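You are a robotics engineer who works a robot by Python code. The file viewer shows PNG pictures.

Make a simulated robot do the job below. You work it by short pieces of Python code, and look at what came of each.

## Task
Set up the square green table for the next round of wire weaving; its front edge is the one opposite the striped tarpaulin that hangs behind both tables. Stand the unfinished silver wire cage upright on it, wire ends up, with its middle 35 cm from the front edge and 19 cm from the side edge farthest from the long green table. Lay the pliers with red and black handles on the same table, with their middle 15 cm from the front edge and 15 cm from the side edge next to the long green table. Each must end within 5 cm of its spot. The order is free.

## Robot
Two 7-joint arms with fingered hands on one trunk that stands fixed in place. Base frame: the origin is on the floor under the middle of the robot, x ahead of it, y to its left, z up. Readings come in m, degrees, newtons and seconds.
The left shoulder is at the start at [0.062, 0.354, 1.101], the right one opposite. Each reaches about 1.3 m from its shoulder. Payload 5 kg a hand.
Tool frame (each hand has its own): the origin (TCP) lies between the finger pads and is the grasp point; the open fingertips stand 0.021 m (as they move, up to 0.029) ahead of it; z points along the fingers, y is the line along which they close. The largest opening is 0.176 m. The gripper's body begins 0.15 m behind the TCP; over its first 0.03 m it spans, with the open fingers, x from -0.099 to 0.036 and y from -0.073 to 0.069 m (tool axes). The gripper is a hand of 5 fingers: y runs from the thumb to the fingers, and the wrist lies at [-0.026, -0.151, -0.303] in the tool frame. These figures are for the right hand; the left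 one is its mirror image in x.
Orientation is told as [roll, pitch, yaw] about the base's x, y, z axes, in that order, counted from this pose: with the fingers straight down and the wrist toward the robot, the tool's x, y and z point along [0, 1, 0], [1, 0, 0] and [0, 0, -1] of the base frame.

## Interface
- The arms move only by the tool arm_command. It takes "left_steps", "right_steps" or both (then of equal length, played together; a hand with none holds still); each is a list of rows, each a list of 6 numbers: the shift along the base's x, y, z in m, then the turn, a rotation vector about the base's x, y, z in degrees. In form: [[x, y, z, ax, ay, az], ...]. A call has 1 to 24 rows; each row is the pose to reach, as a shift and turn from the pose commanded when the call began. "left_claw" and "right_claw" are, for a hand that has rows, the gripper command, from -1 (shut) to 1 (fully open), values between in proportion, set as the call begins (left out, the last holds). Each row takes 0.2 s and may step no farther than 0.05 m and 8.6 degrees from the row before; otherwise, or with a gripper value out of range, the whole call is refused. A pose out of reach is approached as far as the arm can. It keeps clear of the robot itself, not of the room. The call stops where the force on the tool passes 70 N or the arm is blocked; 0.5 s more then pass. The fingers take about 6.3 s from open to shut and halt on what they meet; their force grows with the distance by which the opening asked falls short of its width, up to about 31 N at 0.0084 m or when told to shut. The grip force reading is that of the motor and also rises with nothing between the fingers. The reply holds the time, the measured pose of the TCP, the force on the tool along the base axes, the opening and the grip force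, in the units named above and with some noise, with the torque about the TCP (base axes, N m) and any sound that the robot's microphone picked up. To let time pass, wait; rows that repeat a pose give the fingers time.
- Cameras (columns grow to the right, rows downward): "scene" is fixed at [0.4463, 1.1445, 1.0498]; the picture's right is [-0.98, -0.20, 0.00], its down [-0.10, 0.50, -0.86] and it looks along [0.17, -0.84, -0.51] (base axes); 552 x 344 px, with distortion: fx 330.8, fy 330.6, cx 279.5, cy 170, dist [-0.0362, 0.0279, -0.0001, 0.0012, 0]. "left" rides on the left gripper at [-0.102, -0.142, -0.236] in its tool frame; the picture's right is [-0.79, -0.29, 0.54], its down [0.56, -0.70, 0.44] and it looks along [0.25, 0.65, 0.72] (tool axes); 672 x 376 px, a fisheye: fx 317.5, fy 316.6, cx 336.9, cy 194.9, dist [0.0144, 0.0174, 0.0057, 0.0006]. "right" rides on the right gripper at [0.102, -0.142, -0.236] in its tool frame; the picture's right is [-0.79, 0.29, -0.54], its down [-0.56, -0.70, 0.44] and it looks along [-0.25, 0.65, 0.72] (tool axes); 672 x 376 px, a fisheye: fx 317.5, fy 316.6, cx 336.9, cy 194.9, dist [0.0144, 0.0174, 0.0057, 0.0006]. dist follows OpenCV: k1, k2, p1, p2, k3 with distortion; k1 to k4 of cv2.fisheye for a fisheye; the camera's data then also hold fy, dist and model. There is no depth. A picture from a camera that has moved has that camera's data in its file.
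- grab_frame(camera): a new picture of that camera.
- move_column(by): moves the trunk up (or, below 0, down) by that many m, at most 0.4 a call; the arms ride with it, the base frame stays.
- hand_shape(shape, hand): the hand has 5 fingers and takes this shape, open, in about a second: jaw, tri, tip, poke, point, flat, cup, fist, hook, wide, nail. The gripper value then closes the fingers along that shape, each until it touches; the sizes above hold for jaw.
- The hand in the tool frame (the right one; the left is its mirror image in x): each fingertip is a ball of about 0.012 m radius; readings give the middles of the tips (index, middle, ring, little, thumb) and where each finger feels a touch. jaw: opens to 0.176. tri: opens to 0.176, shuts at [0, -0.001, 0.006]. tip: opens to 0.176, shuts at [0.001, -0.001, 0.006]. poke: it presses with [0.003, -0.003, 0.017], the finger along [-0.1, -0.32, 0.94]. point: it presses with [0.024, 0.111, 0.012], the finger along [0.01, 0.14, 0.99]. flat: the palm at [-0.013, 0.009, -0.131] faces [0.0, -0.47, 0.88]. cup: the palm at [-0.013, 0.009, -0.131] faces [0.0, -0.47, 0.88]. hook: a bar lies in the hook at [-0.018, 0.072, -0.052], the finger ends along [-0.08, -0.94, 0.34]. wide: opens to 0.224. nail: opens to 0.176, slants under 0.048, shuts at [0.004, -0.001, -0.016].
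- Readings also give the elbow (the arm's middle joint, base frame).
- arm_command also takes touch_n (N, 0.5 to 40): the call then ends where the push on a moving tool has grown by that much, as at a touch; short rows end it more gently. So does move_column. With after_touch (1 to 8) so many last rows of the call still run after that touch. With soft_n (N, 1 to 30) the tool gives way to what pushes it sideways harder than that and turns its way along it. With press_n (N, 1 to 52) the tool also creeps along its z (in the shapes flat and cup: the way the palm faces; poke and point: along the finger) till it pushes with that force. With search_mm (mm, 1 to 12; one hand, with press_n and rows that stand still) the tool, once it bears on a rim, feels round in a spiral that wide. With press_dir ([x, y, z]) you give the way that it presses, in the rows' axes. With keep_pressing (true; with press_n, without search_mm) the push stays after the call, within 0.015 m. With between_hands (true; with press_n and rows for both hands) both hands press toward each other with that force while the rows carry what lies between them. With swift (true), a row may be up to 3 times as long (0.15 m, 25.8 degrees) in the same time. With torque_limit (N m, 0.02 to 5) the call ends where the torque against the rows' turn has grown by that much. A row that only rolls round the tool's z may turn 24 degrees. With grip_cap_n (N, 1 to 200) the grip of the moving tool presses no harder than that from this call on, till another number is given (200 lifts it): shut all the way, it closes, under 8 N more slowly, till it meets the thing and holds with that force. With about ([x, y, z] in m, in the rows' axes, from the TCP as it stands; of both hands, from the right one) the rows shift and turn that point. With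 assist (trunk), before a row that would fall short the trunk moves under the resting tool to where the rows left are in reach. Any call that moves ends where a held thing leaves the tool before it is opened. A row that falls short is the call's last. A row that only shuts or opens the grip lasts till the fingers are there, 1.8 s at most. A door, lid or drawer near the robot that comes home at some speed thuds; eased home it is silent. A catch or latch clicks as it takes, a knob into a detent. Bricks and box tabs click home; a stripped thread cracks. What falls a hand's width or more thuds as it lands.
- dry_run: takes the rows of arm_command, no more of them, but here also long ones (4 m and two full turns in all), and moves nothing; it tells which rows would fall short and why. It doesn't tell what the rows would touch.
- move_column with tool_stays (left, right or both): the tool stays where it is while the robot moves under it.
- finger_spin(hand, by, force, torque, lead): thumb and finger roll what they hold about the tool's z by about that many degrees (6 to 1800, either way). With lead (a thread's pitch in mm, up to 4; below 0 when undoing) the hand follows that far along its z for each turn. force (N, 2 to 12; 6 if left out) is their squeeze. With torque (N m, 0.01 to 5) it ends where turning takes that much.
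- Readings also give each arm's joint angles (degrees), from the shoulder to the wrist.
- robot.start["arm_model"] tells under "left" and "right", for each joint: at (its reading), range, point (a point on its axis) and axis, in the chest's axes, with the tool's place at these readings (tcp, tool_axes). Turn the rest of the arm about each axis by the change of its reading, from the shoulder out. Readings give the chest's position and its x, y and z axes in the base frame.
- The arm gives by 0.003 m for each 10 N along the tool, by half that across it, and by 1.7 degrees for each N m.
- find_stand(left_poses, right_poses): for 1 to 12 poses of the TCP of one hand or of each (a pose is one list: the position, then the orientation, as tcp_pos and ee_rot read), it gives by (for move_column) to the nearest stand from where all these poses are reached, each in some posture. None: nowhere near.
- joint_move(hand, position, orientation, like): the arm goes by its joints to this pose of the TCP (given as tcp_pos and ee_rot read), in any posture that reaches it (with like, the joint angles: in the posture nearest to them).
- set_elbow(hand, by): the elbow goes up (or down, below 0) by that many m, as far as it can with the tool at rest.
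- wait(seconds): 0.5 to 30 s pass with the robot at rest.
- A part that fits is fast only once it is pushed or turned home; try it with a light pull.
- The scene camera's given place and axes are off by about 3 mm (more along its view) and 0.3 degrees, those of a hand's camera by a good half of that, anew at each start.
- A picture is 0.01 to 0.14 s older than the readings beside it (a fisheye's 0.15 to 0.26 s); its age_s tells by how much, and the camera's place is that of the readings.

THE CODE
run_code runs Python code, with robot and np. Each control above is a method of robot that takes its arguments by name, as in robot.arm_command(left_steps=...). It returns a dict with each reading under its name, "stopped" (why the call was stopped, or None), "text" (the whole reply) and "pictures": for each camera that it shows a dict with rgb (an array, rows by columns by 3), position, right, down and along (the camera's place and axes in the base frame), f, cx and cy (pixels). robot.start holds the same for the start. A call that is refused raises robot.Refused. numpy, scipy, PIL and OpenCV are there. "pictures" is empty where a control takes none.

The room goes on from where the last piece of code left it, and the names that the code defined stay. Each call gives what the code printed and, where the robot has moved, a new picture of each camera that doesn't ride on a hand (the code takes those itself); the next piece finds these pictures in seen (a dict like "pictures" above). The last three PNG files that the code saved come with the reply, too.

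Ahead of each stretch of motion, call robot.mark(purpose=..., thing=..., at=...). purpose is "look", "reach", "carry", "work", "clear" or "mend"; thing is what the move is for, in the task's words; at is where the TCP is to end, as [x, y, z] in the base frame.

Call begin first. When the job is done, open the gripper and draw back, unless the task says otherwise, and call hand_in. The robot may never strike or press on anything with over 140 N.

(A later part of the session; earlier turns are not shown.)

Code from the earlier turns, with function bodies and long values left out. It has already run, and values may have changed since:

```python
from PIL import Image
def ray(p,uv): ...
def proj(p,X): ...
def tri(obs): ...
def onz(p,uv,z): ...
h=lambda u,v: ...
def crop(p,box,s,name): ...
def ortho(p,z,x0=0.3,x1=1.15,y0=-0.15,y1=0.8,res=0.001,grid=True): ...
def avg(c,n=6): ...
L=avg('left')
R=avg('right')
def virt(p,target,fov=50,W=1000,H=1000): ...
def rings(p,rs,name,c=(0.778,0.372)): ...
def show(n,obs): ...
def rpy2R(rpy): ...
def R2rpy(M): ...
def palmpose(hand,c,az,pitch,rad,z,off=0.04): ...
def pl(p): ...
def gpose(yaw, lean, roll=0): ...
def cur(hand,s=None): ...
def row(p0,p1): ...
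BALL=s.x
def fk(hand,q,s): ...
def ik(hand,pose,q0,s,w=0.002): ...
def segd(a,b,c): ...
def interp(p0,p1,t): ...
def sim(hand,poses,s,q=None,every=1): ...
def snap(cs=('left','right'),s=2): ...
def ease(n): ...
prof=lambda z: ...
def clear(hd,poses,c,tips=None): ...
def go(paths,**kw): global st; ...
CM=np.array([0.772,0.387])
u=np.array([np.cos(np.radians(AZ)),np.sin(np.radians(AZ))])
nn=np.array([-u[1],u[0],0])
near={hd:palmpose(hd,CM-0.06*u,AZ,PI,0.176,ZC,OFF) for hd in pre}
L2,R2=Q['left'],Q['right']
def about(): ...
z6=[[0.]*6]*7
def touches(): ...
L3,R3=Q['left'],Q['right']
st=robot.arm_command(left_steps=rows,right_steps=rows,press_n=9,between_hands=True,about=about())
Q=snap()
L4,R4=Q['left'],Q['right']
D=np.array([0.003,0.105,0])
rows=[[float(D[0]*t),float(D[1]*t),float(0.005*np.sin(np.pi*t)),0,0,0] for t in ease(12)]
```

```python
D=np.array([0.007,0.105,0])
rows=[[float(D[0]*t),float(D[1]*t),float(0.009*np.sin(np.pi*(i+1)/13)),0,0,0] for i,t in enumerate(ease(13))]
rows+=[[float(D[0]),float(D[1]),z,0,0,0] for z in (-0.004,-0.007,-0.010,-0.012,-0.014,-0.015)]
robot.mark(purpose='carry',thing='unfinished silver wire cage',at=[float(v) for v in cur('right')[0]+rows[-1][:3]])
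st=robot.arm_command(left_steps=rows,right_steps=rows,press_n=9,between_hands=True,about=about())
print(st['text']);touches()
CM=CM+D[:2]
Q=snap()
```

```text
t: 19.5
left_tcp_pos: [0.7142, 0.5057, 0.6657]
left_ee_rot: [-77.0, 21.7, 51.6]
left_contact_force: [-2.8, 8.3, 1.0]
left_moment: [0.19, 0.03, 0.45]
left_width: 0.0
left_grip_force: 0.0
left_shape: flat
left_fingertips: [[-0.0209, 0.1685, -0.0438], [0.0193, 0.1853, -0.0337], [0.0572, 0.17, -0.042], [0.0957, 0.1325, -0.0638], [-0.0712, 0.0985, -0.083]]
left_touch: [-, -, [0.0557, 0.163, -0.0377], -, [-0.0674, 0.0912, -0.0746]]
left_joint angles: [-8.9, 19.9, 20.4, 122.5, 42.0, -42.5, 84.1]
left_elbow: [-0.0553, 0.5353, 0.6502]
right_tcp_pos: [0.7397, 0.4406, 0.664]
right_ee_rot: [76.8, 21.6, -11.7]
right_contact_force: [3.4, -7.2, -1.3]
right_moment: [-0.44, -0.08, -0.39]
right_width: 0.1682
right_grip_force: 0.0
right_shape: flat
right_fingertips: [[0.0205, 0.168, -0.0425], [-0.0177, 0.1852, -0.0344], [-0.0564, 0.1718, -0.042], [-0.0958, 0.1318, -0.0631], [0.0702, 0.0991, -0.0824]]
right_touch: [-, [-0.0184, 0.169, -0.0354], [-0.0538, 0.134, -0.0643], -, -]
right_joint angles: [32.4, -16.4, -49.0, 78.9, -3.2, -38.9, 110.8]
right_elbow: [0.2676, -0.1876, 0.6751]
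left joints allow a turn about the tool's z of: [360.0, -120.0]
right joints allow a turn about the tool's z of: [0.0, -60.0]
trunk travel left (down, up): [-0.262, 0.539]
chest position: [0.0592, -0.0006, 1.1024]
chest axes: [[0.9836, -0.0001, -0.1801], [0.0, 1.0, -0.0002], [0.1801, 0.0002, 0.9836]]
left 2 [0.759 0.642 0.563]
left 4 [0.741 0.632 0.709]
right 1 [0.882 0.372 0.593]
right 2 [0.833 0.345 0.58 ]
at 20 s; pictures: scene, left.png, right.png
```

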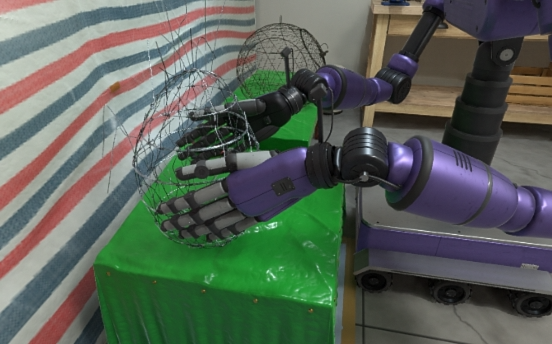

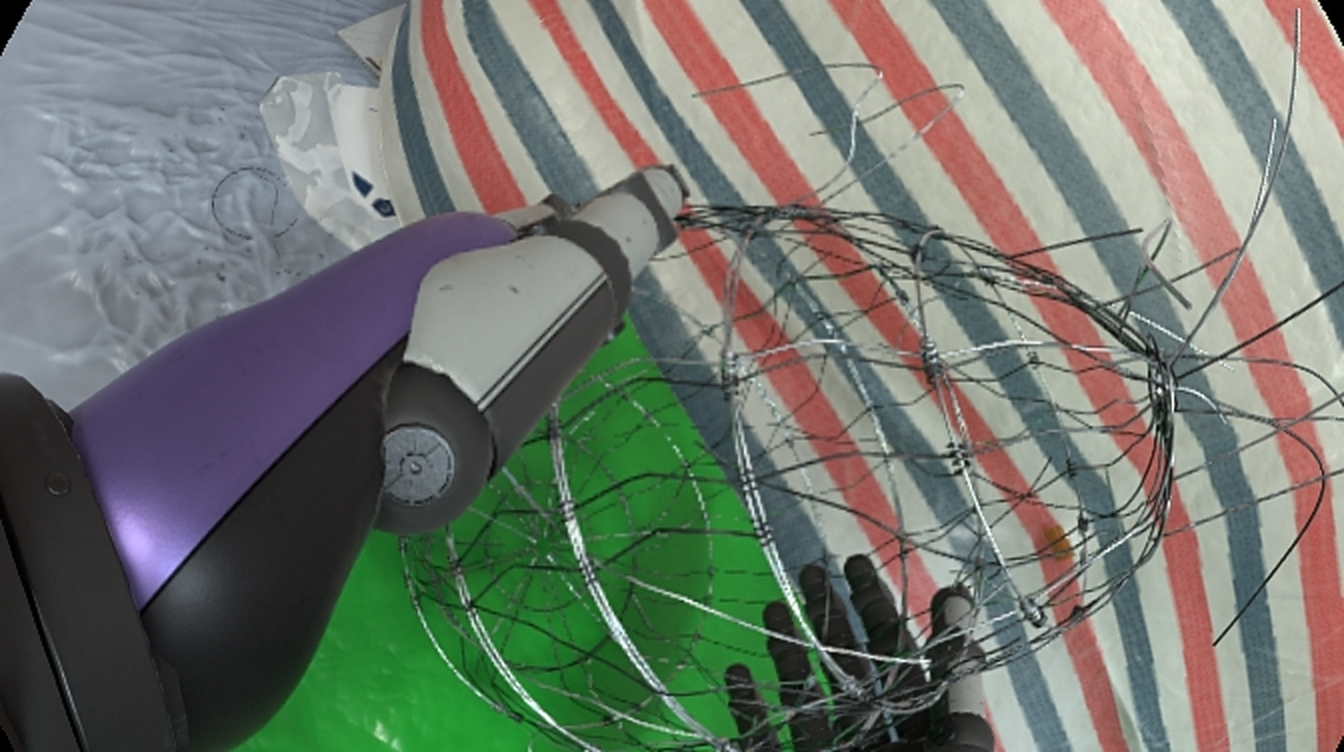

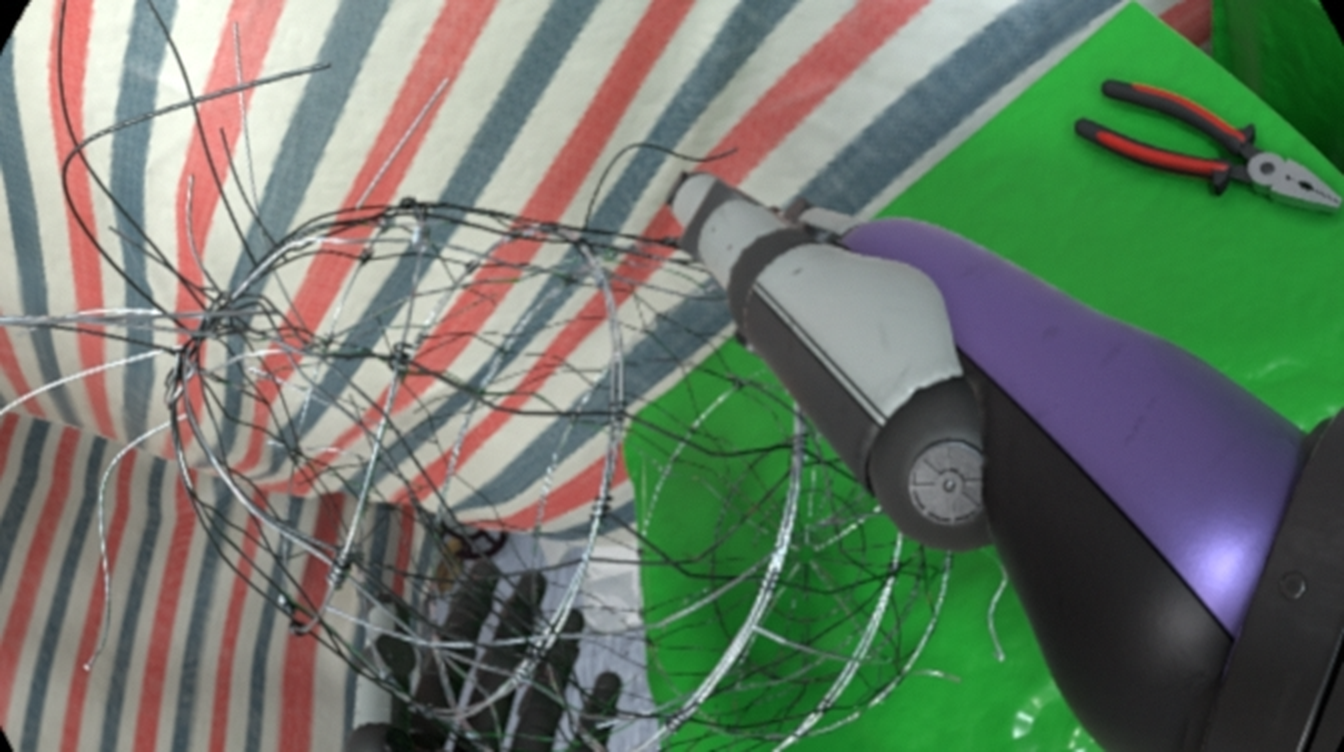

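```python
L5,R5=Q['left'],Q['right']
show('base now',[(L5,h(541,549)),(R5,h(811,553))])
print(tri([(R,h(341,613)),(R2,h(1188,301)),(R3,h(1202,277)),(R5,h(1340,207)),(L,h(1143,142))]))
print(tri([(R,h(347,401)),(R2,h(949,201)),(R3,h(961,187)),(R5,h(1076,125))]))
print(tri([(R,h(389,409)),(R2,h(980,161)),(R3,h(992,148)),(R5,h(1102,87))]))
print('pivot',tri([(R,h(347,553)),(R2,h(1120,260)),(R3,h(1135,240)),(R5,h(1267,169))]))
ims=[ortho(p,0.462,0.78,1.04,0.0,0.2,0.0005) for p in (R,R3,R5)]
Image.fromarray(np.hstack(ims)).save('a.png')
cmd={'left':(cur('left')[0]-0.002*nn,near['left'][1]),'right':(cur('right')[0]+0.002*nn,near['right'][1])}
G=np.array([0.901,0.093,0.468])
for lean in (10,15,20,25,30):
    M=gpose(114.5,-lean)
    ps=[(cmd['right'][0]-0.06*nn,cmd['right'][1]),(G-0.09*M[:,2],M),(G,M),(G+[0,0,0.04],M)]
    print(lean,robot.dry_run(right_steps=[row(cmd['right'],p) for p in ps])['text'])
```

```text
base now [0.784  0.4935 0.4498] [0.0024, 0.0024] r 0.115 ang 86
(array([0.8074, 0.0526, 0.466 ]), [0.0027, 0.0011, 0.0027, 0.0023, 0.0034])
(array([0.9805, 0.155 , 0.467 ]), [0.0013, 0.0016, 0.0015, 0.0015])
(array([0.9996, 0.1162, 0.4648]), [0.0026, 0.0014, 0.0025, 0.0014])
pivot (array([0.8551, 0.0737, 0.4677]), [0.0036, 0.0005, 0.0028, 0.0017])
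10 right hand would fall short: row 3, 4 (row 3: the arm is stretched; short by 0.038 m and 0.0 degrees; the last pose is in reach with the trunk moved by -0.05 m; with assist the robot looks for a place from which the rows are in reach)
right fingertips at the last pose, as now bent (base frame): [[0.804, 0.236, 0.548], [0.833, 0.268, 0.546], [0.871, 0.271, 0.562], [0.92, 0.249, 0.588], [0.782, 0.15, 0.578]]
15 every row is in reach
right fingertips at the last pose, as now bent (base frame): [[0.801, 0.235, 0.546], [0.83, 0.267, 0.547], [0.866, 0.269, 0.566], [0.913, 0.246, 0.595], [0.777, 0.148, 0.57]]
20 every row is in reach
right fingertips at the last pose, as now bent (base frame): [[0.798, 0.234, 0.543], [0.827, 0.265, 0.548], [0.862, 0.267, 0.569], [0.906, 0.243, 0.601], [0.772, 0.146, 0.562]]
25 every row is in reach
right fingertips at the last pose, as now bent (base frame): [[0.796, 0.233, 0.54], [0.824, 0.264, 0.548], [0.857, 0.265, 0.572], [0.899, 0.24, 0.607], [0.768, 0.144, 0.554]]
30 every row is in reach
right fingertips at the last pose, as now bent (base frame): [[0.793, 0.232, 0.537], [0.82, 0.262, 0.548], [0.852, 0.262, 0.575], [0.891, 0.236, 0.612], [0.765, 0.143, 0.545]]
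at 20 s; pictures: scene, a.png
```

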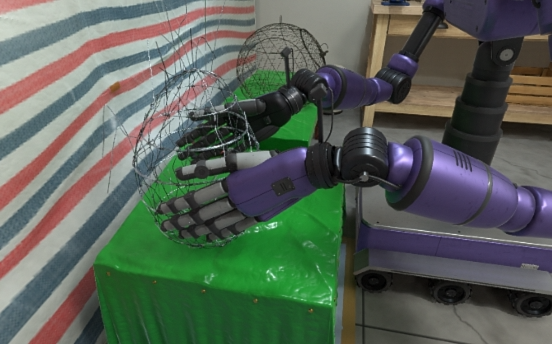

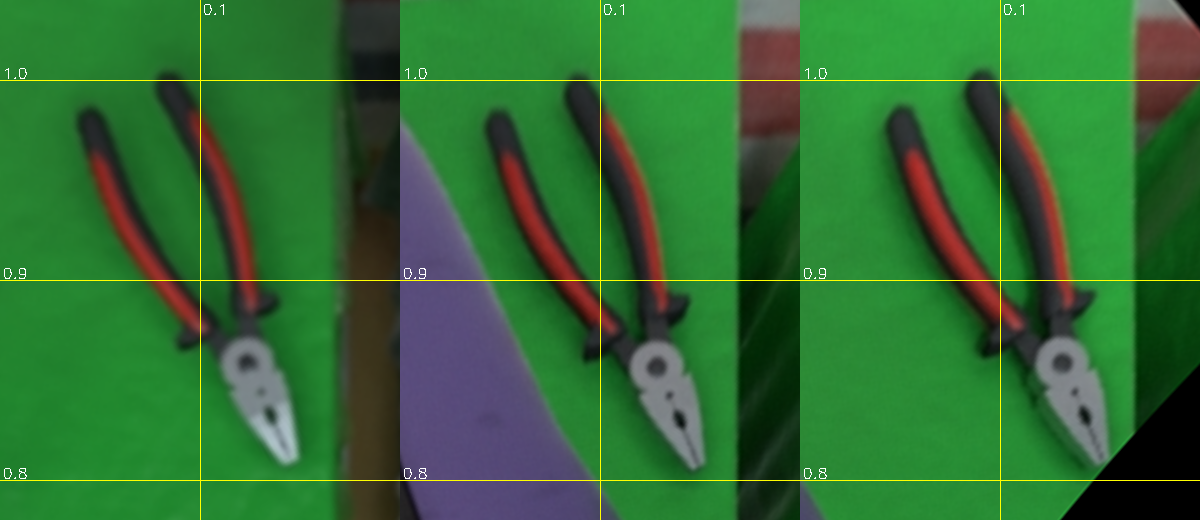

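```python
C2=np.array([0.781,0.491])
G=np.array([0.897,0.0935,0.468]);MG=gpose(113.7,-22)
preG=(G+[-0.015,-0.007,0.10],MG)
sm=lambda t:(lambda a:3*a*a-2*a**3)(np.clip(t,0,1))
rel=[0.002,0.005,0.010,0.018]
pr=[(cmd['right'][0]-d*nn,cmd['right'][1]) for d in rel];plf=[(cmd['left'][0]+d*nn,cmd['left'][1]) for d in rel]
a0=pr[-1];b0=plf[-1];N=18
for i,t in enumerate(ease(N)):
    s_=(i+1)/N
    pr.append((a0[0]+(preG[0]-a0[0])*np.array([t,t,sm(s_)]),interp(a0,preG,sm((s_-0.08)/0.92))[1]))
    plf.append((b0[0]+0.085*nn*(1-(1-s_)**2.2)+np.r_[-0.15*u,0.04]*sm((s_-0.1)/0.9),b0[1]))
clear('right',pr[1::2],C2);clear('left',plf[1::2],C2)
sim('right',pr+[(G,MG)]*2,st,every=3);sim('left',plf,st,every=7)
print(robot.dry_run(right_steps=[row(cmd['right'],p) for p in pr+[(G,MG)]],left_steps=[row(cmd['left'],p) for p in plf+plf[-1:]])['text'])
print(row(cmd['right'],preG))
```

```text
right cage 0.013 wires 0.312 zmin 0.541 xmax 0.899
right cage 0.026 wires 0.323 zmin 0.541 xmax 0.904
right cage 0.048 wires 0.342 zmin 0.538 xmax 0.913
right cage 0.075 wires 0.355 zmin 0.546 xmax 0.941
right cage 0.094 wires 0.354 zmin 0.572 xmax 0.972
right cage 0.096 wires 0.341 zmin 0.615 xmax 0.988
right cage 0.069 wires 0.329 zmin 0.660 xmax 0.990
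right cage 0.042 wires 0.330 zmin 0.685 xmax 0.969
right cage 0.040 wires 0.362 zmin 0.655 xmax 0.930
right cage 0.061 wires 0.399 zmin 0.616 xmax 0.898
right cage 0.083 wires 0.423 zmin 0.600 xmax 0.889
left cage 0.014 wires 0.110 zmin 0.542 xmax 0.791
left cage 0.027 wires 0.107 zmin 0.542 xmax 0.787
left cage 0.046 wires 0.107 zmin 0.542 xmax 0.780
left cage 0.061 wires 0.114 zmin 0.544 xmax 0.767
left cage 0.072 wires 0.131 zmin 0.549 xmax 0.746
left cage 0.079 wires 0.154 zmin 0.555 xmax 0.719
left cage 0.088 wires 0.180 zmin 0.563 xmax 0.691
left cage 0.097 wires 0.207 zmin 0.570 xmax 0.663
left cage 0.106 wires 0.230 zmin 0.576 xmax 0.639
left cage 0.113 wires 0.246 zmin 0.581 xmax 0.623
left cage 0.116 wires 0.252 zmin 0.582 xmax 0.617
right 2 [ 34. -15. -49.  77.   1. -37. 110.] err 0.000 elb [ 0.28 -0.2   0.68] wr [0.56 0.16 0.76] ball 0.349
right 5 [ 35. -12. -49.  79.   4. -37. 109.] err 0.000 elb [ 0.29 -0.22  0.67] wr [0.58 0.13 0.75] ball 0.325
right 8 [ 47.   1. -60.  78.  22. -27.  96.] err 0.000 elb [ 0.38 -0.33  0.71] wr [0.64 0.06 0.74] ball 0.205
right 11 [  81.    9. -105.   69.   41.    4.   92.] err 0.000 elb [ 0.53 -0.4   0.93] wr [ 0.74 -0.03  0.75] ball 0.137
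right 14 [  96.    2. -128.   57.   24.   27.   90.] err 0.000 elb [ 0.56 -0.35  1.04] wr [ 0.84 -0.07  0.8 ] ball 0.180
right 17 [ 101.   -0. -135.   54.    9.   35.   74.] err 0.000 elb [ 0.56 -0.33  1.08] wr [ 0.87 -0.07  0.84] ball 0.212
right 20 [ 104.   -0. -138.   58.    1.   34.   62.] err 0.000 elb [ 0.56 -0.33  1.11] wr [ 0.86 -0.08  0.86] ball 0.221
right 23 [  92.   -4. -138.   42.   -0.   38.   56.] err 0.000 elb [ 0.55 -0.29  1.01] wr [ 0.88 -0.08  0.76] ball 0.168
left 6 [-11.  25.  23. 119.  50. -40.  81.] err 0.000 elb [-0.06  0.57  0.67] wr [0.38 0.64 0.76] ball 0.973
left 13 [-23.  25.  30. 126.  58. -38.  78.] err 0.000 elb [-0.15  0.58  0.71] wr [0.3  0.66 0.78] ball 0.973
left 20 [-33.  22.  35. 133.  63. -36.  75.] err 0.000 elb [-0.22  0.56  0.74] wr [0.23 0.64 0.8 ] ball 0.973
every row is in reach
left fingertips at the last pose, as now bent (base frame): [[0.616, 0.7, 0.67], [0.617, 0.701, 0.626], [0.587, 0.689, 0.599], [0.534, 0.671, 0.582], [0.567, 0.685, 0.749]]
right fingertips at the last pose, as now bent (base frame): [[0.795, 0.235, 0.502], [0.824, 0.266, 0.508], [0.858, 0.267, 0.53], [0.901, 0.242, 0.564], [0.767, 0.147, 0.519]]
[0.14298404028665135, -0.3559793852415718, -0.09599999999999997, -60.27098050487944, -108.16589970974553, 102.31030701871052]
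at 20 s; pictures: scene
```

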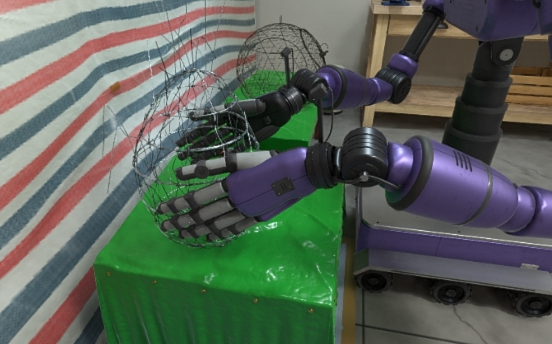

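```python
mid=(np.array([0.87,0.13,0.60]),gpose(45,-12))
print(row(cmd['right'],mid),row(mid,preG))
pr=[(cmd['right'][0]-d*nn,cmd['right'][1]) for d in rel];plf=[(cmd['left'][0]+d*nn,cmd['left'][1]) for d in rel]
a0=pr[-1];b0=plf[-1];N=20
for i,t in enumerate(ease(N)):
    s_=(i+1)/N
    pr.append((a0[0]+(mid[0]-a0[0])*np.array([t,0.5*t+0.5*(1-(1-s_)**1.6),sm((s_-0.2)/0.8)]),interp(a0,mid,t)[1]))
    plf.append((b0[0]+0.085*nn*(1-(1-s_)**2.2)+np.r_[-0.11*u,0.04]*sm((s_-0.1)/0.9),b0[1]))
clear('right',pr[1::2],C2)
pr2=[interp(mid,preG,t) for t in ease(12)]
sim('right',pr+pr2+[(G,MG)]*3,st,every=3)
def steps(ps,p0):
    r=np.array([row(a,b) for a,b in zip([p0]+ps[:-1],ps)]);return np.linalg.norm(r[:,:3],axis=1).max(),np.linalg.norm(r[:,3:],axis=1).max()
print(steps(pr,cmd['right']),steps(pr2,mid))
def worst(p):
    sh=np.array([0.063,-0.355,1.10]);w=p[0]+p[1]@np.array([-0.026,-0.151,-0.303]);d=np.linalg.norm(w-sh);a=(w-sh)/d
    l=(0.5**2-0.462**2+d*d)/(2*d);r=np.sqrt(max(0.25-l*l,0));e1=np.cross(a,[0,0,1.]);e1/=np.linalg.norm(e1);e2=np.cross(a,e1)
    return min(min(segd(sh,e,BALL[:3]),segd(e,w,BALL[:3])) for e in [sh+l*a+r*(np.cos(t)*e1+np.sin(t)*e2) for t in np.linspace(0,6.28,60)])-BALL[3]
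print([round(worst(p),3) for p in (pr+pr2+[(G,MG)])[::3]])
print(robot.dry_run(right_steps=[row(cmd['right'],p) for p in pr[1::2]+pr2[1::2]+[(G,MG)]])['text'])
```

```text
[0.13098404028665134, -0.3124793852415718, -0.06400000000000006, -84.05266470573628, -45.183989047526275, 59.94754257634818] [0.01200000000000001, -0.04350000000000001, -0.03199999999999992, -1.9633718227210804, -10.440785352607605, 68.5167237939247]
right cage 0.013 wires 0.312 zmin 0.541 xmax 0.899
right cage 0.026 wires 0.323 zmin 0.541 xmax 0.904
right cage 0.054 wires 0.342 zmin 0.552 xmax 0.917
right cage 0.079 wires 0.355 zmin 0.571 xmax 0.937
right cage 0.099 wires 0.362 zmin 0.595 xmax 0.959
right cage 0.110 wires 0.365 zmin 0.619 xmax 0.979
right cage 0.112 wires 0.368 zmin 0.642 xmax 0.996
right cage 0.108 wires 0.372 zmin 0.658 xmax 1.008
right cage 0.103 wires 0.380 zmin 0.662 xmax 1.018
right cage 0.098 wires 0.390 zmin 0.653 xmax 1.023
right cage 0.097 wires 0.401 zmin 0.643 xmax 1.024
right cage 0.100 wires 0.408 zmin 0.637 xmax 1.024
right 2 [ 34. -15. -49.  77.   1. -37. 110.] err 0.000 elb [ 0.28 -0.2   0.68] wr [0.56 0.16 0.76] ball 0.349
right 5 [ 38. -10. -51.  81.   8. -40. 105.] err 0.000 elb [ 0.31 -0.24  0.68] wr [0.58 0.12 0.77] ball 0.300
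right 8 [ 47.  -2. -56.  84.  19. -45.  94.] err 0.000 elb [ 0.38 -0.31  0.72] wr [0.63 0.07 0.81] ball 0.219
right 11 [ 57.   4. -62.  83.  31. -50.  78.] err 0.000 elb [ 0.44 -0.36  0.77] wr [0.68 0.04 0.85] ball 0.161
right 14 [ 66.   6. -68.  80.  39. -53.  61.] err 0.000 elb [ 0.49 -0.37  0.84] wr [0.71 0.03 0.88] ball 0.145
right 17 [ 73.   6. -75.  77.  43. -56.  45.] err 0.000 elb [ 0.51 -0.37  0.88] wr [0.73 0.03 0.9 ] ball 0.154
right 20 [ 77.   6. -80.  75.  43. -58.  33.] err 0.000 elb [ 0.53 -0.37  0.91] wr [0.74 0.04 0.9 ] ball 0.167
right 23 [ 79.   5. -84.  74.  42. -59.  27.] err 0.000 elb [ 0.53 -0.36  0.93] wr [0.74 0.05 0.9 ] ball 0.175
right 26 [ 79.   8. -85.  75.  49. -51.  11.] err 0.000 elb [ 0.53 -0.39  0.93] wr [0.75 0.01 0.89] ball 0.166
right 29 [ 79.  11. -85.  72.  69. -43. -23.] err 0.000 elb [ 0.53 -0.42  0.93] wr [ 0.78 -0.04  0.88] ball 0.149
right 32 [ 76.  11. -79.  65.  88. -48. -64.] err 0.000 elb [ 0.52 -0.42  0.91] wr [ 0.83 -0.07  0.86] ball 0.129
right 35 [ 76.   9. -75.  58.  96. -56. -85.] err 0.000 elb [ 0.52 -0.4   0.91] wr [ 0.86 -0.09  0.86] ball 0.124
right 38 [ 71.   2. -74.  42.  98. -54. -99.] err 0.000 elb [ 0.51 -0.34  0.87] wr [ 0.88 -0.08  0.76] ball 0.115
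(np.float64(0.020427523632432165), np.float64(7.4477273368359205)) (np.float64(0.006066580006296982), np.float64(7.603628481909721))
[np.float64(0.189), np.float64(0.181), np.float64(0.157), np.float64(0.146), np.float64(0.144), np.float64(0.148), np.float64(0.154), np.float64(0.158), np.float64(0.156), np.float64(0.142), np.float64(0.125), np.float64(0.117), np.float64(0.115)]
every row is in reach
right fingertips at the last pose, as now bent (base frame): [[0.795, 0.235, 0.502], [0.824, 0.266, 0.508], [0.858, 0.267, 0.53], [0.901, 0.242, 0.564], [0.767, 0.147, 0.519]]
at 20 s; pictures: scene
```

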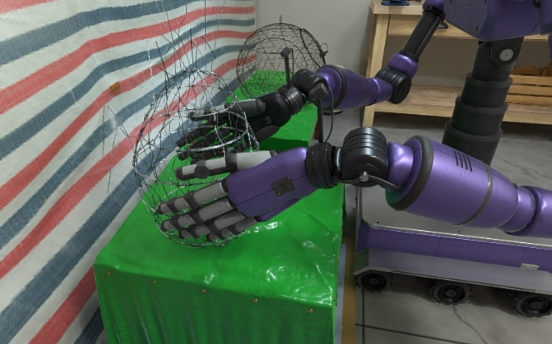

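```python
robot.mark(purpose='clear',thing='unfinished silver wire cage',at=[float(v) for v in mid[0]])
go({'right':pr,'left':plf})
Q=snap()
```

```text
t: 24.8
left_tcp_pos: [0.5765, 0.5603, 0.7046]
left_ee_rot: [-77.4, 22.0, 50.6]
left_contact_force: [-0.3, 1.1, -0.1]
left_moment: [0.04, 0.01, 0.03]
left_width: 0.0
left_grip_force: 0.0
left_shape: flat
left_fingertips: [[-0.0209, 0.1685, -0.0438], [0.0193, 0.1853, -0.0337], [0.0572, 0.17, -0.042], [0.0957, 0.1325, -0.0638], [-0.0706, 0.0988, -0.0822]]
left_joint angles: [-29.1, 23.4, 34.6, 131.1, 61.7, -37.5, 76.8]
left_elbow: [-0.1948, 0.5724, 0.7309]
right_tcp_pos: [0.8687, 0.1317, 0.6016]
right_ee_rot: [-12.3, -0.3, 44.9]
right_contact_force: [-0.5, -0.7, -0.5]
right_moment: [0.03, 0.02, 0.01]
right_width: 0.1682
right_grip_force: 0.0
right_shape: flat
right_fingertips: [[0.0205, 0.168, -0.0425], [-0.0192, 0.1862, -0.0344], [-0.058, 0.1716, -0.0426], [-0.0958, 0.1318, -0.0631], [0.0702, 0.0991, -0.0824]]
right_joint angles: [90.1, 5.8, -99.3, 77.4, 48.8, -52.6, 39.0]
right_elbow: [0.5554, -0.3725, 1.0144]
left joints allow a turn about the tool's z of: [20.0, -160.0]
right joints allow a turn about the tool's z of: [90.0, -70.0]
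trunk travel left (down, up): [-0.262, 0.539]
chest position: [0.0592, -0.0007, 1.1024]
chest axes: [[0.9837, 0.0, -0.18], [0.0, 1.0, -0.0001], [0.18, 0.0001, 0.9837]]
at 25 s; pictures: scene, left.png, right.png
```

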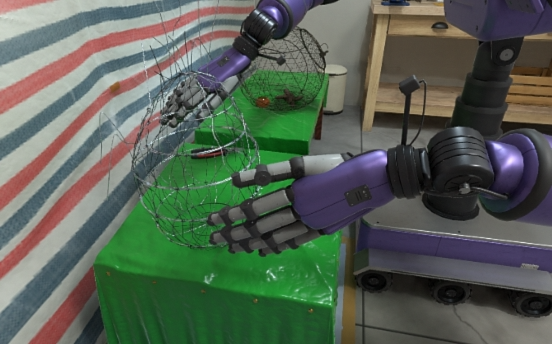

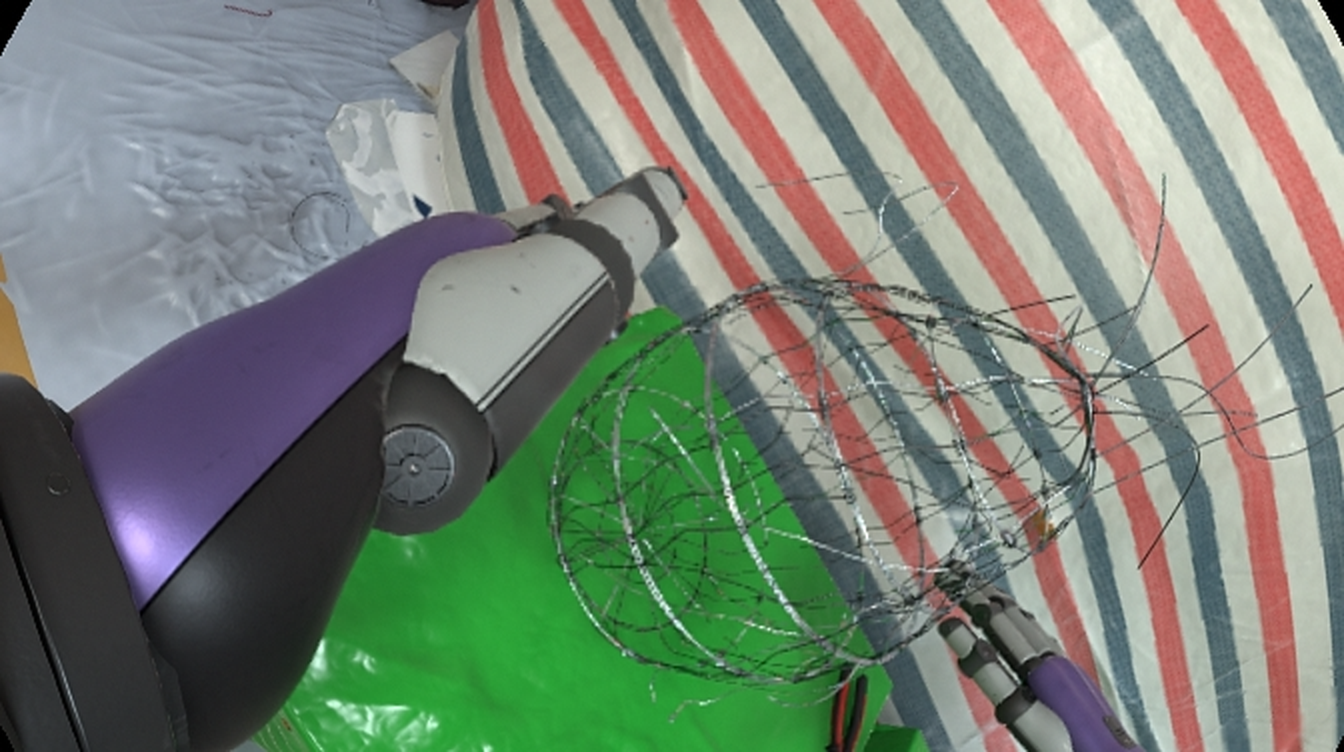

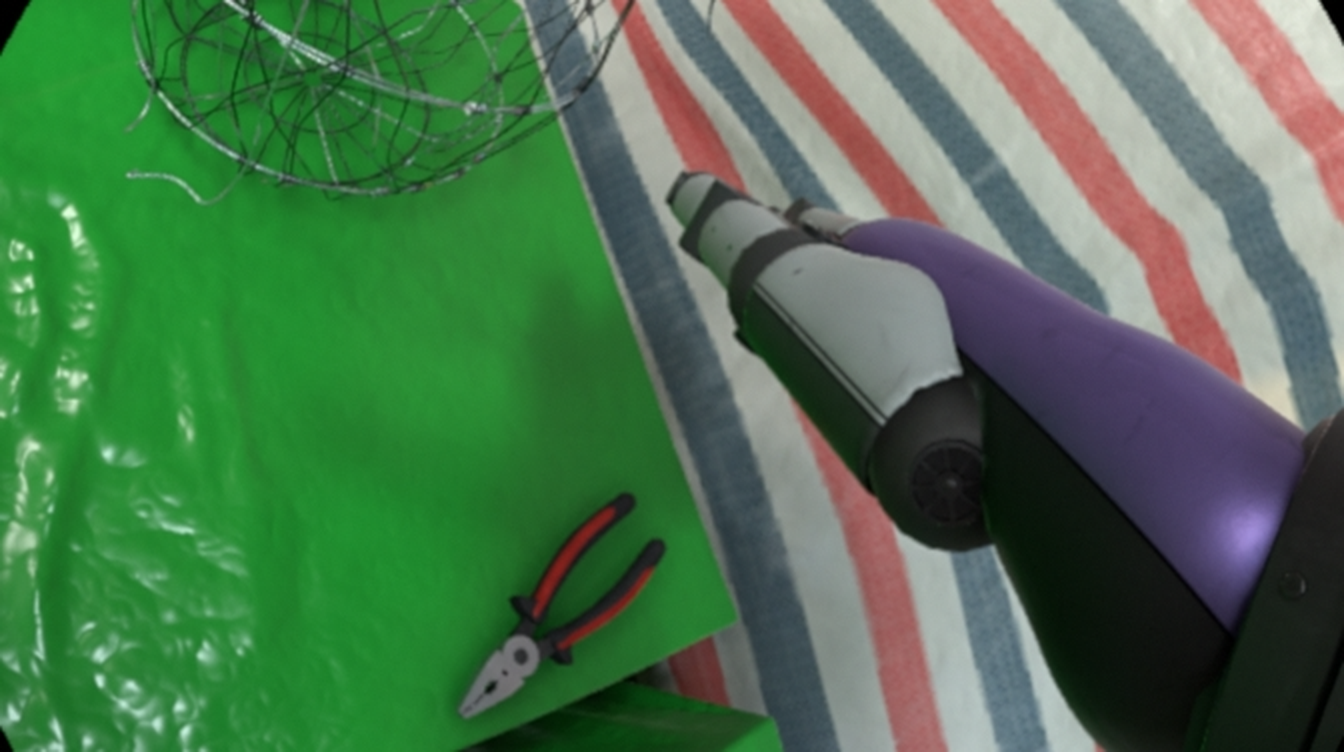

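```python
L6,R6=Q['left'],Q['right']
print('cage base',onz(R6,h(318,86),0.454))
robot.mark(purpose='reach',thing='pliers with red and black handles',at=[float(v) for v in G])
st=robot.hand_shape(shape='tip',hand='right')
preG=(G+[-0.008,-0.004,0.06],MG)
go({'right':[interp(mid,preG,t) for t in ease(16)]},right_claw=-0.12)
Q=snap(('right',));R7=Q['right']
ims=[ortho(p,0.464,0.78,1.04,0.0,0.2,0.0005) for p in (R3,R6,R7)]
Image.fromarray(np.hstack(ims)).save('a.png')
```

```text
cage base [0.7831 0.4852 0.454 ]
t: 30.3
left_tcp_pos: [0.5764, 0.5604, 0.7051]
left_ee_rot: [-77.5, 22.1, 50.6]
left_contact_force: [0.2, 0.0, 0.0]
left_moment: [0.02, 0.02, 0.0]
left_width: 0.0
left_grip_force: 0.2
left_shape: flat
left_fingertips: [[-0.0209, 0.1685, -0.0438], [0.0193, 0.1853, -0.0337], [0.0572, 0.17, -0.042], [0.0957, 0.1325, -0.0638], [-0.0706, 0.0988, -0.0822]]
left_joint angles: [-29.0, 23.4, 34.7, 131.3, 61.6, -37.6, 77.0]
left_elbow: [-0.1945, 0.5715, 0.7291]
right_tcp_pos: [0.8875, 0.0916, 0.5289]
right_ee_rot: [-21.9, -0.3, 113.8]
right_contact_force: [-0.6, -0.1, 0.3]
right_moment: [0.04, 0.06, 0.06]
right_width: 0.0735
right_grip_force: 0.1
right_shape: tip
right_fingertips: [[0.0002, 0.0507, 0.0076], [-0.0155, -0.0066, -0.0829], [-0.0428, -0.0111, -0.0957], [-0.0628, -0.013, -0.1083], [-0.0003, -0.0518, 0.0053]]
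right_joint angles: [79.9, 9.2, -88.0, 56.4, 108.5, -48.0, -89.3]
right_elbow: [0.5349, -0.3976, 0.9317]
right joints allow a turn about the tool's z of: [30.0, -40.0]
trunk travel left (down, up): [-0.262, 0.539]
chest position: [0.0582, 0.0002, 1.1027]
chest axes: [[0.9835, 0.0, -0.1807], [0.0, 1.0, -0.0001], [0.1807, 0.0001, 0.9835]]
at 30 s; pictures: scene, right.png, a.png
```

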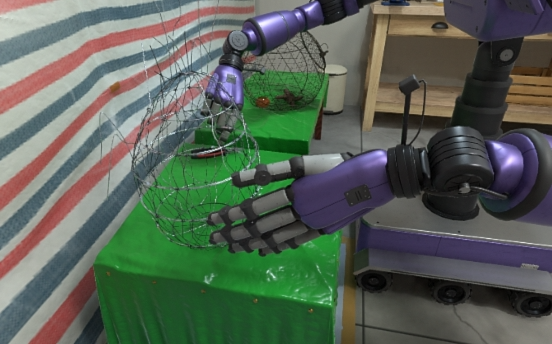

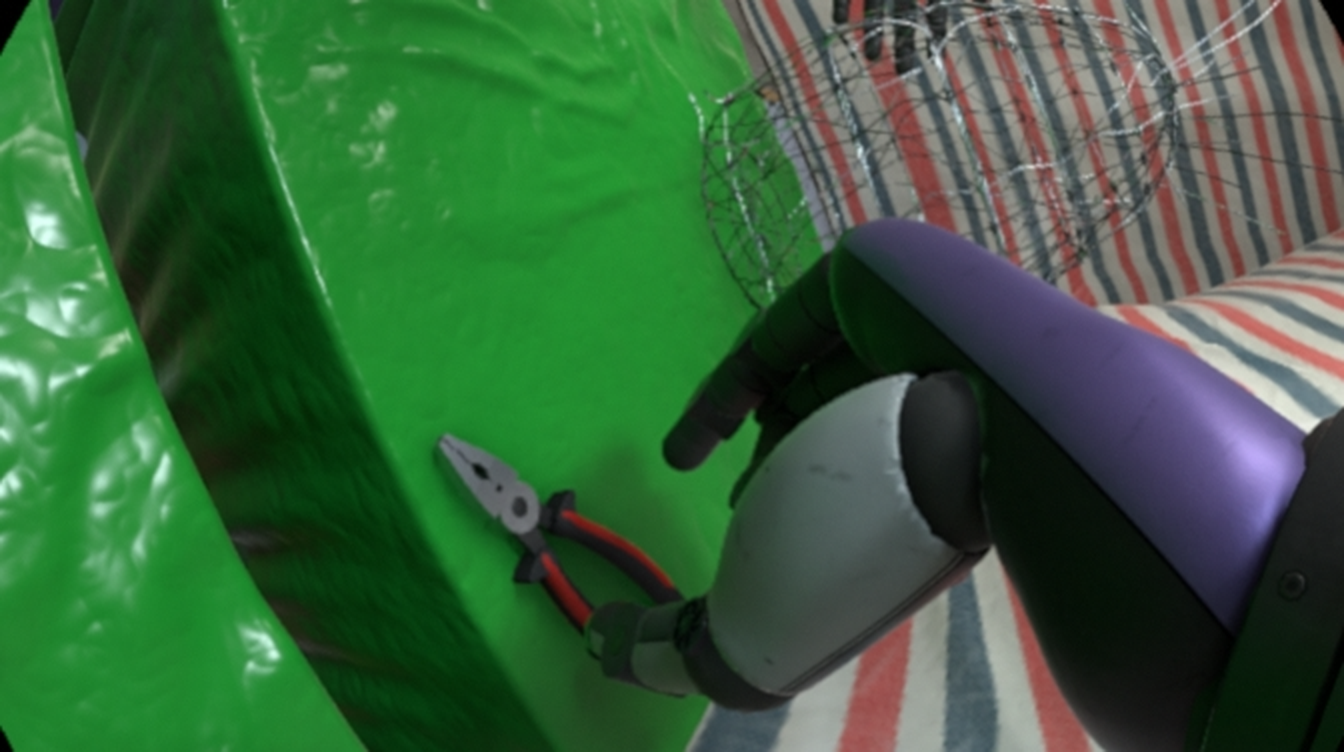

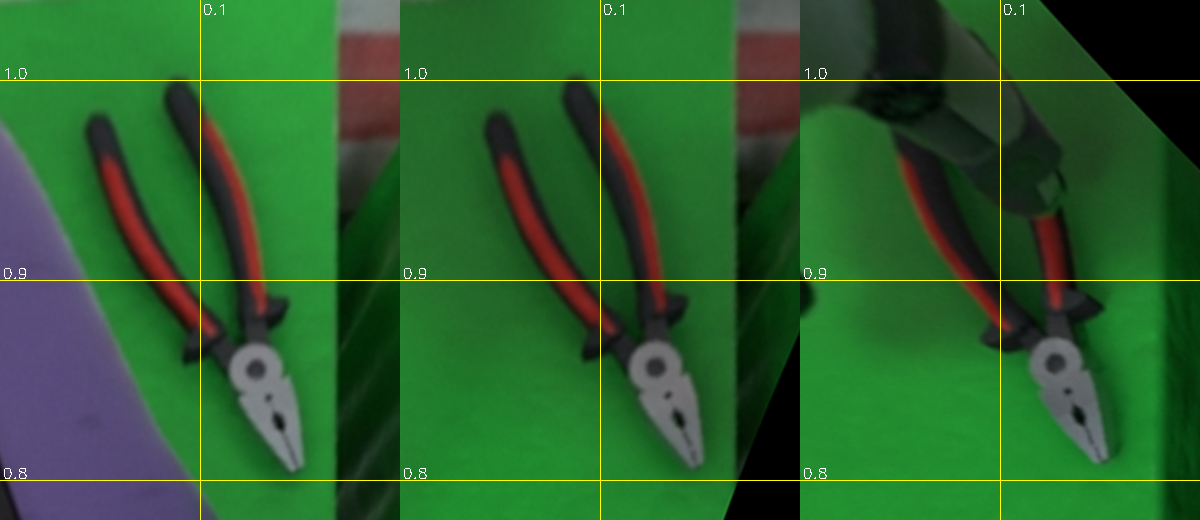

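```python
Gt=np.array([0.8995,0.0905,0.468])
ps=[(preG[0]+(Gt-preG[0])*np.array([min(1,t*1.4),min(1,t*1.4),t]),MG) for t in (0.15,0.35,0.55,0.72,0.82,0.87,0.90,0.925,0.95,0.975,1.0)]
rows=[row(cmd['right'],p) for p in ps]+[[0,0,0.002,0,0,0]]
rows[-1]=[0,0,0.002,0,0,0]
st=robot.arm_command(right_steps=rows[:-1],right_claw=-0.22,touch_n=2.5)
print(st['stopped']);print(st['text']);touches()
Q=snap(('right',))
```

```text
stopped in row 10 (right hand): the force on the tool changed by as much as was asked; the commanded pose now lies on the row's line, as far along as the tool got
t: 33.8
left_tcp_pos: [0.5761, 0.5603, 0.7065]
left_ee_rot: [-77.5, 22.1, 50.6]
left_contact_force: [-0.4, -0.4, 0.3]
left_moment: [-0.04, -0.01, 0.0]
left_width: 0.0
left_grip_force: 0.0
left_shape: flat
left_fingertips: [[-0.0209, 0.1685, -0.0438], [0.0193, 0.1853, -0.0337], [0.0572, 0.17, -0.042], [0.0957, 0.1325, -0.0638], [-0.0706, 0.0988, -0.0822]]
left_joint angles: [-29.0, 23.4, 34.7, 131.3, 61.6, -37.6, 77.0]
left_elbow: [-0.1945, 0.5715, 0.7291]
right_tcp_pos: [0.8965, 0.0913, 0.4733]
right_ee_rot: [-21.9, -0.3, 113.8]
right_contact_force: [0.3, 0.5, 0.3]
right_moment: [0.01, 0.01, 0.04]
right_width: 0.0662
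right_grip_force: 0.1
right_shape: tip
right_fingertips: [[-0.0004, 0.0466, 0.0078], [-0.0151, -0.0075, -0.0826], [-0.0423, -0.0127, -0.0973], [-0.064, -0.0134, -0.1083], [0.0004, -0.0481, 0.0047]]
right_joint angles: [75.7, 5.4, -85.3, 47.6, 108.5, -48.7, -96.5]
right_elbow: [0.5211, -0.3634, 0.901]
right joints allow a turn about the tool's z of: [30.0, -20.0]
trunk travel left (down, up): [-0.261, 0.54]
chest position: [0.0582, 0.0002, 1.1027]
chest axes: [[0.9835, 0.0, -0.1808], [0.0, 1.0, -0.0001], [0.1808, 0.0001, 0.9835]]
stopped in row 10 (right hand): the force on the tool changed by as much as was asked; the commanded pose now lies on the row's line, as far along as the tool got
at 34 s; pictures: scene, right.png
```

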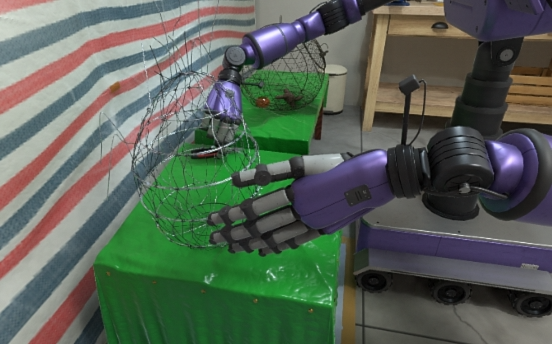

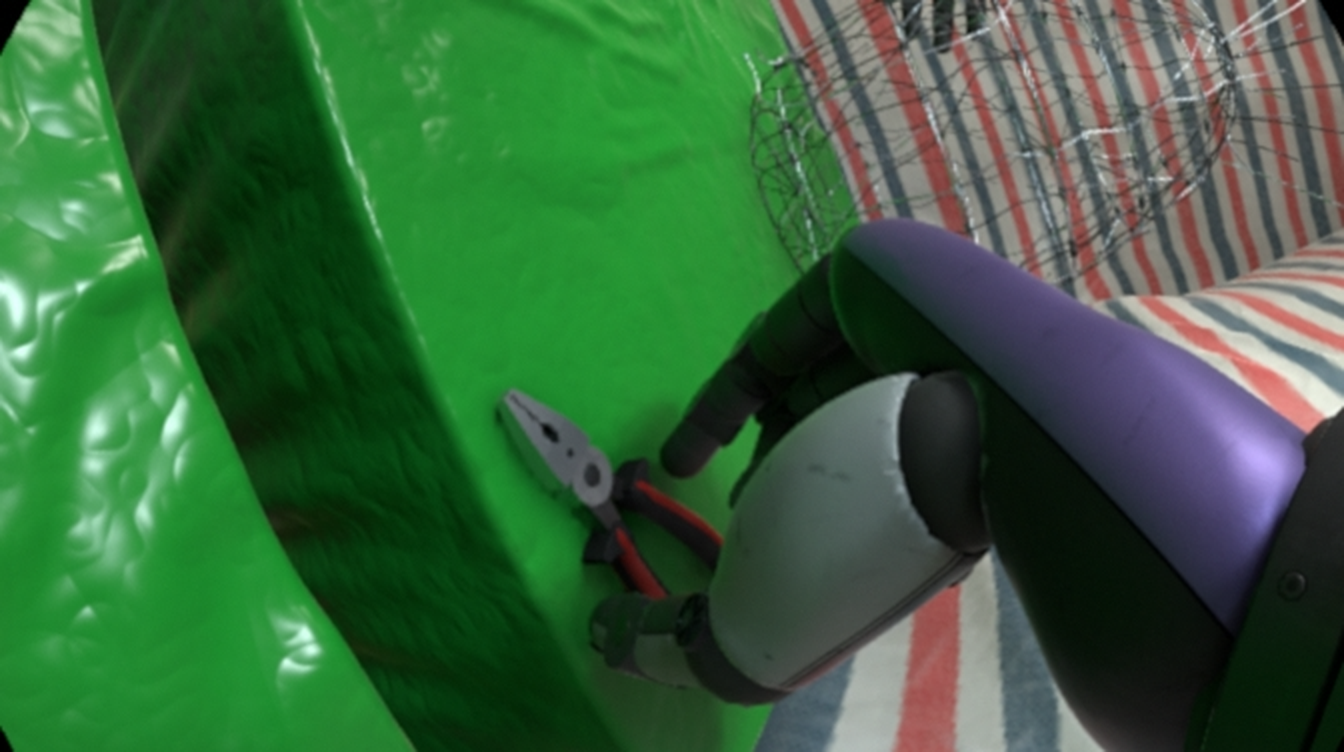

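```python
cmd['right']=(cur('right')[0],MG)
st=robot.arm_command(right_steps=[[0.]*6]*3,right_claw=-1,grip_cap_n=25)
def rep():
    print(st['stopped'],'\n'.join(l for l in st['text'].split('\n') if not l.startswith(('left','chest','trunk'))));touches()
rep()
Q=snap(('right',))
```

```text
None t: 35.9
right_tcp_pos: [0.898, 0.0916, 0.4723]
right_ee_rot: [-21.9, -0.4, 113.8]
right_contact_force: [-0.6, 0.9, 0.2]
right_mean force: [-0.35, 0.35, -0.04]
right_moment: [0.01, 0.01, -0.02]
right_width: 0.0443
right_grip_force: 5.4
right_shape: tip
right_fingertips: [[-0.0002, 0.0333, 0.0061], [-0.0147, -0.0062, -0.0878], [-0.0432, -0.0123, -0.1014], [-0.0641, -0.0131, -0.1124], [0.0, -0.0355, 0.0048]]
right_touch: [[0.0, 0.0237, 0.0121], -, -, -, [-0.0005, -0.0235, 0.0113]]
right_joint angles: [75.6, 5.2, -85.2, 47.2, 108.6, -48.9, -96.8]
right_elbow: [0.5211, -0.363, 0.8987]
right joints allow a turn about the tool's z of: [30.0, -20.0]
right 0 [0.893 0.115 0.461]
right 4 [0.912 0.072 0.462]
at 36 s; pictures: scene, right.png
```

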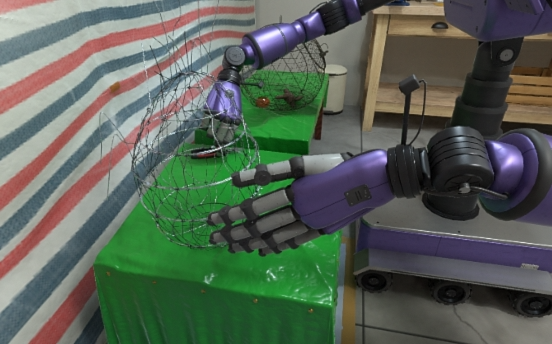

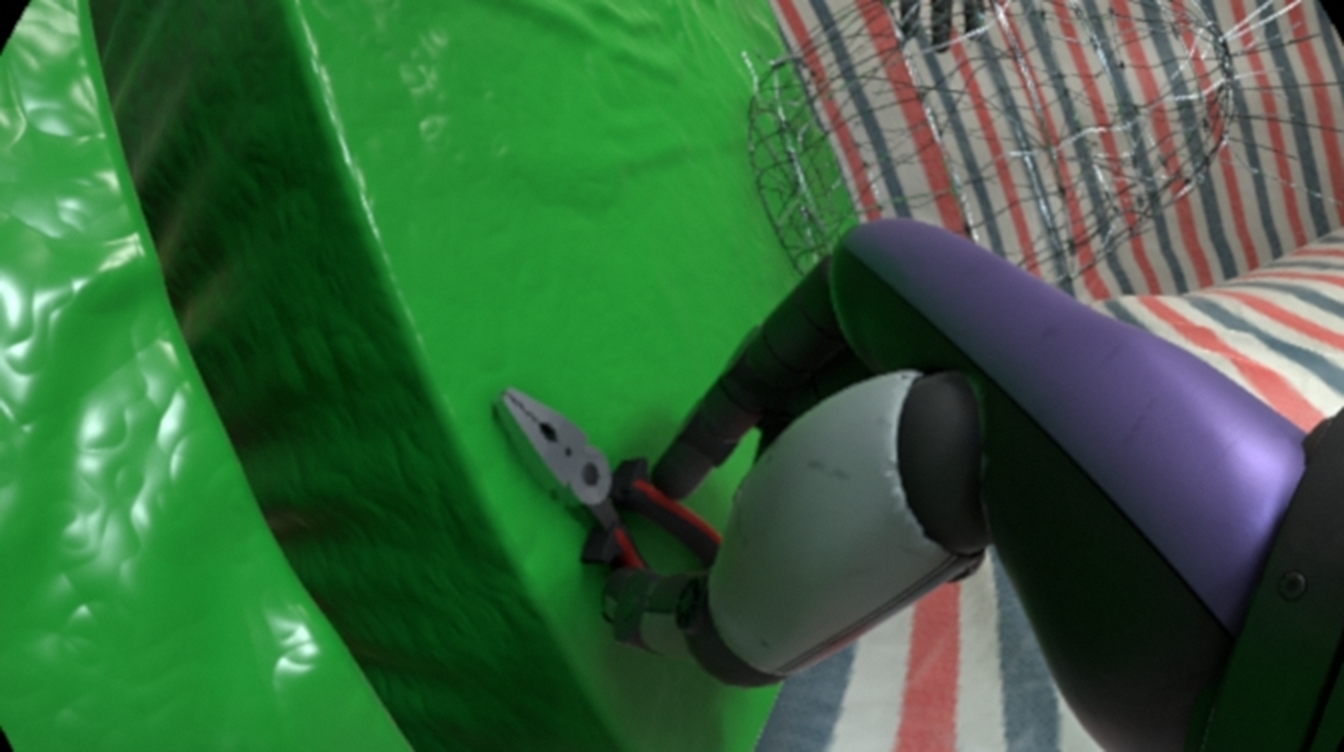

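```python
st=robot.wait(seconds=0.6);rep()
TP=np.array([0.578,0.183])
if st['right_grip_force']>8:
    robot.mark(purpose='carry',thing='pliers with red and black handles',at=[0.578,0.183,0.473])
    c0=cmd['right']
    st=robot.arm_command(right_steps=[[0,0,z,0,0,0] for z in (0.003,0.008,0.015,0.023,0.03)]);rep()
    cmd['right']=(c0[0]+[0,0,0.03],MG)
Q=snap(('right',))
```

```text
None t: 36.5
right_tcp_pos: [0.898, 0.0916, 0.4723]
right_ee_rot: [-21.9, -0.4, 113.8]
right_contact_force: [-0.9, 2.1, 0.1]
right_mean force: [-0.93, 1.26, -0.04]
right_moment: [-0.02, 0.02, 0.01]
right_width: 0.0443
right_grip_force: 5.3
right_shape: tip
right_fingertips: [[-0.0002, 0.0333, 0.0061], [-0.0147, -0.0062, -0.0878], [-0.0432, -0.0123, -0.1014], [-0.0641, -0.0131, -0.1124], [0.0, -0.0355, 0.0048]]
right_touch: [[0.0006, 0.0237, 0.0129], -, -, -, [0.0, -0.0241, 0.0105]]
right_joint angles: [75.6, 5.2, -85.2, 47.2, 108.6, -48.9, -96.8]
right_elbow: [0.5211, -0.363, 0.8987]
right 0 [0.892 0.115 0.46 ]
right 4 [0.911 0.071 0.462]
at 37 s; pictures: scene, right.png
```

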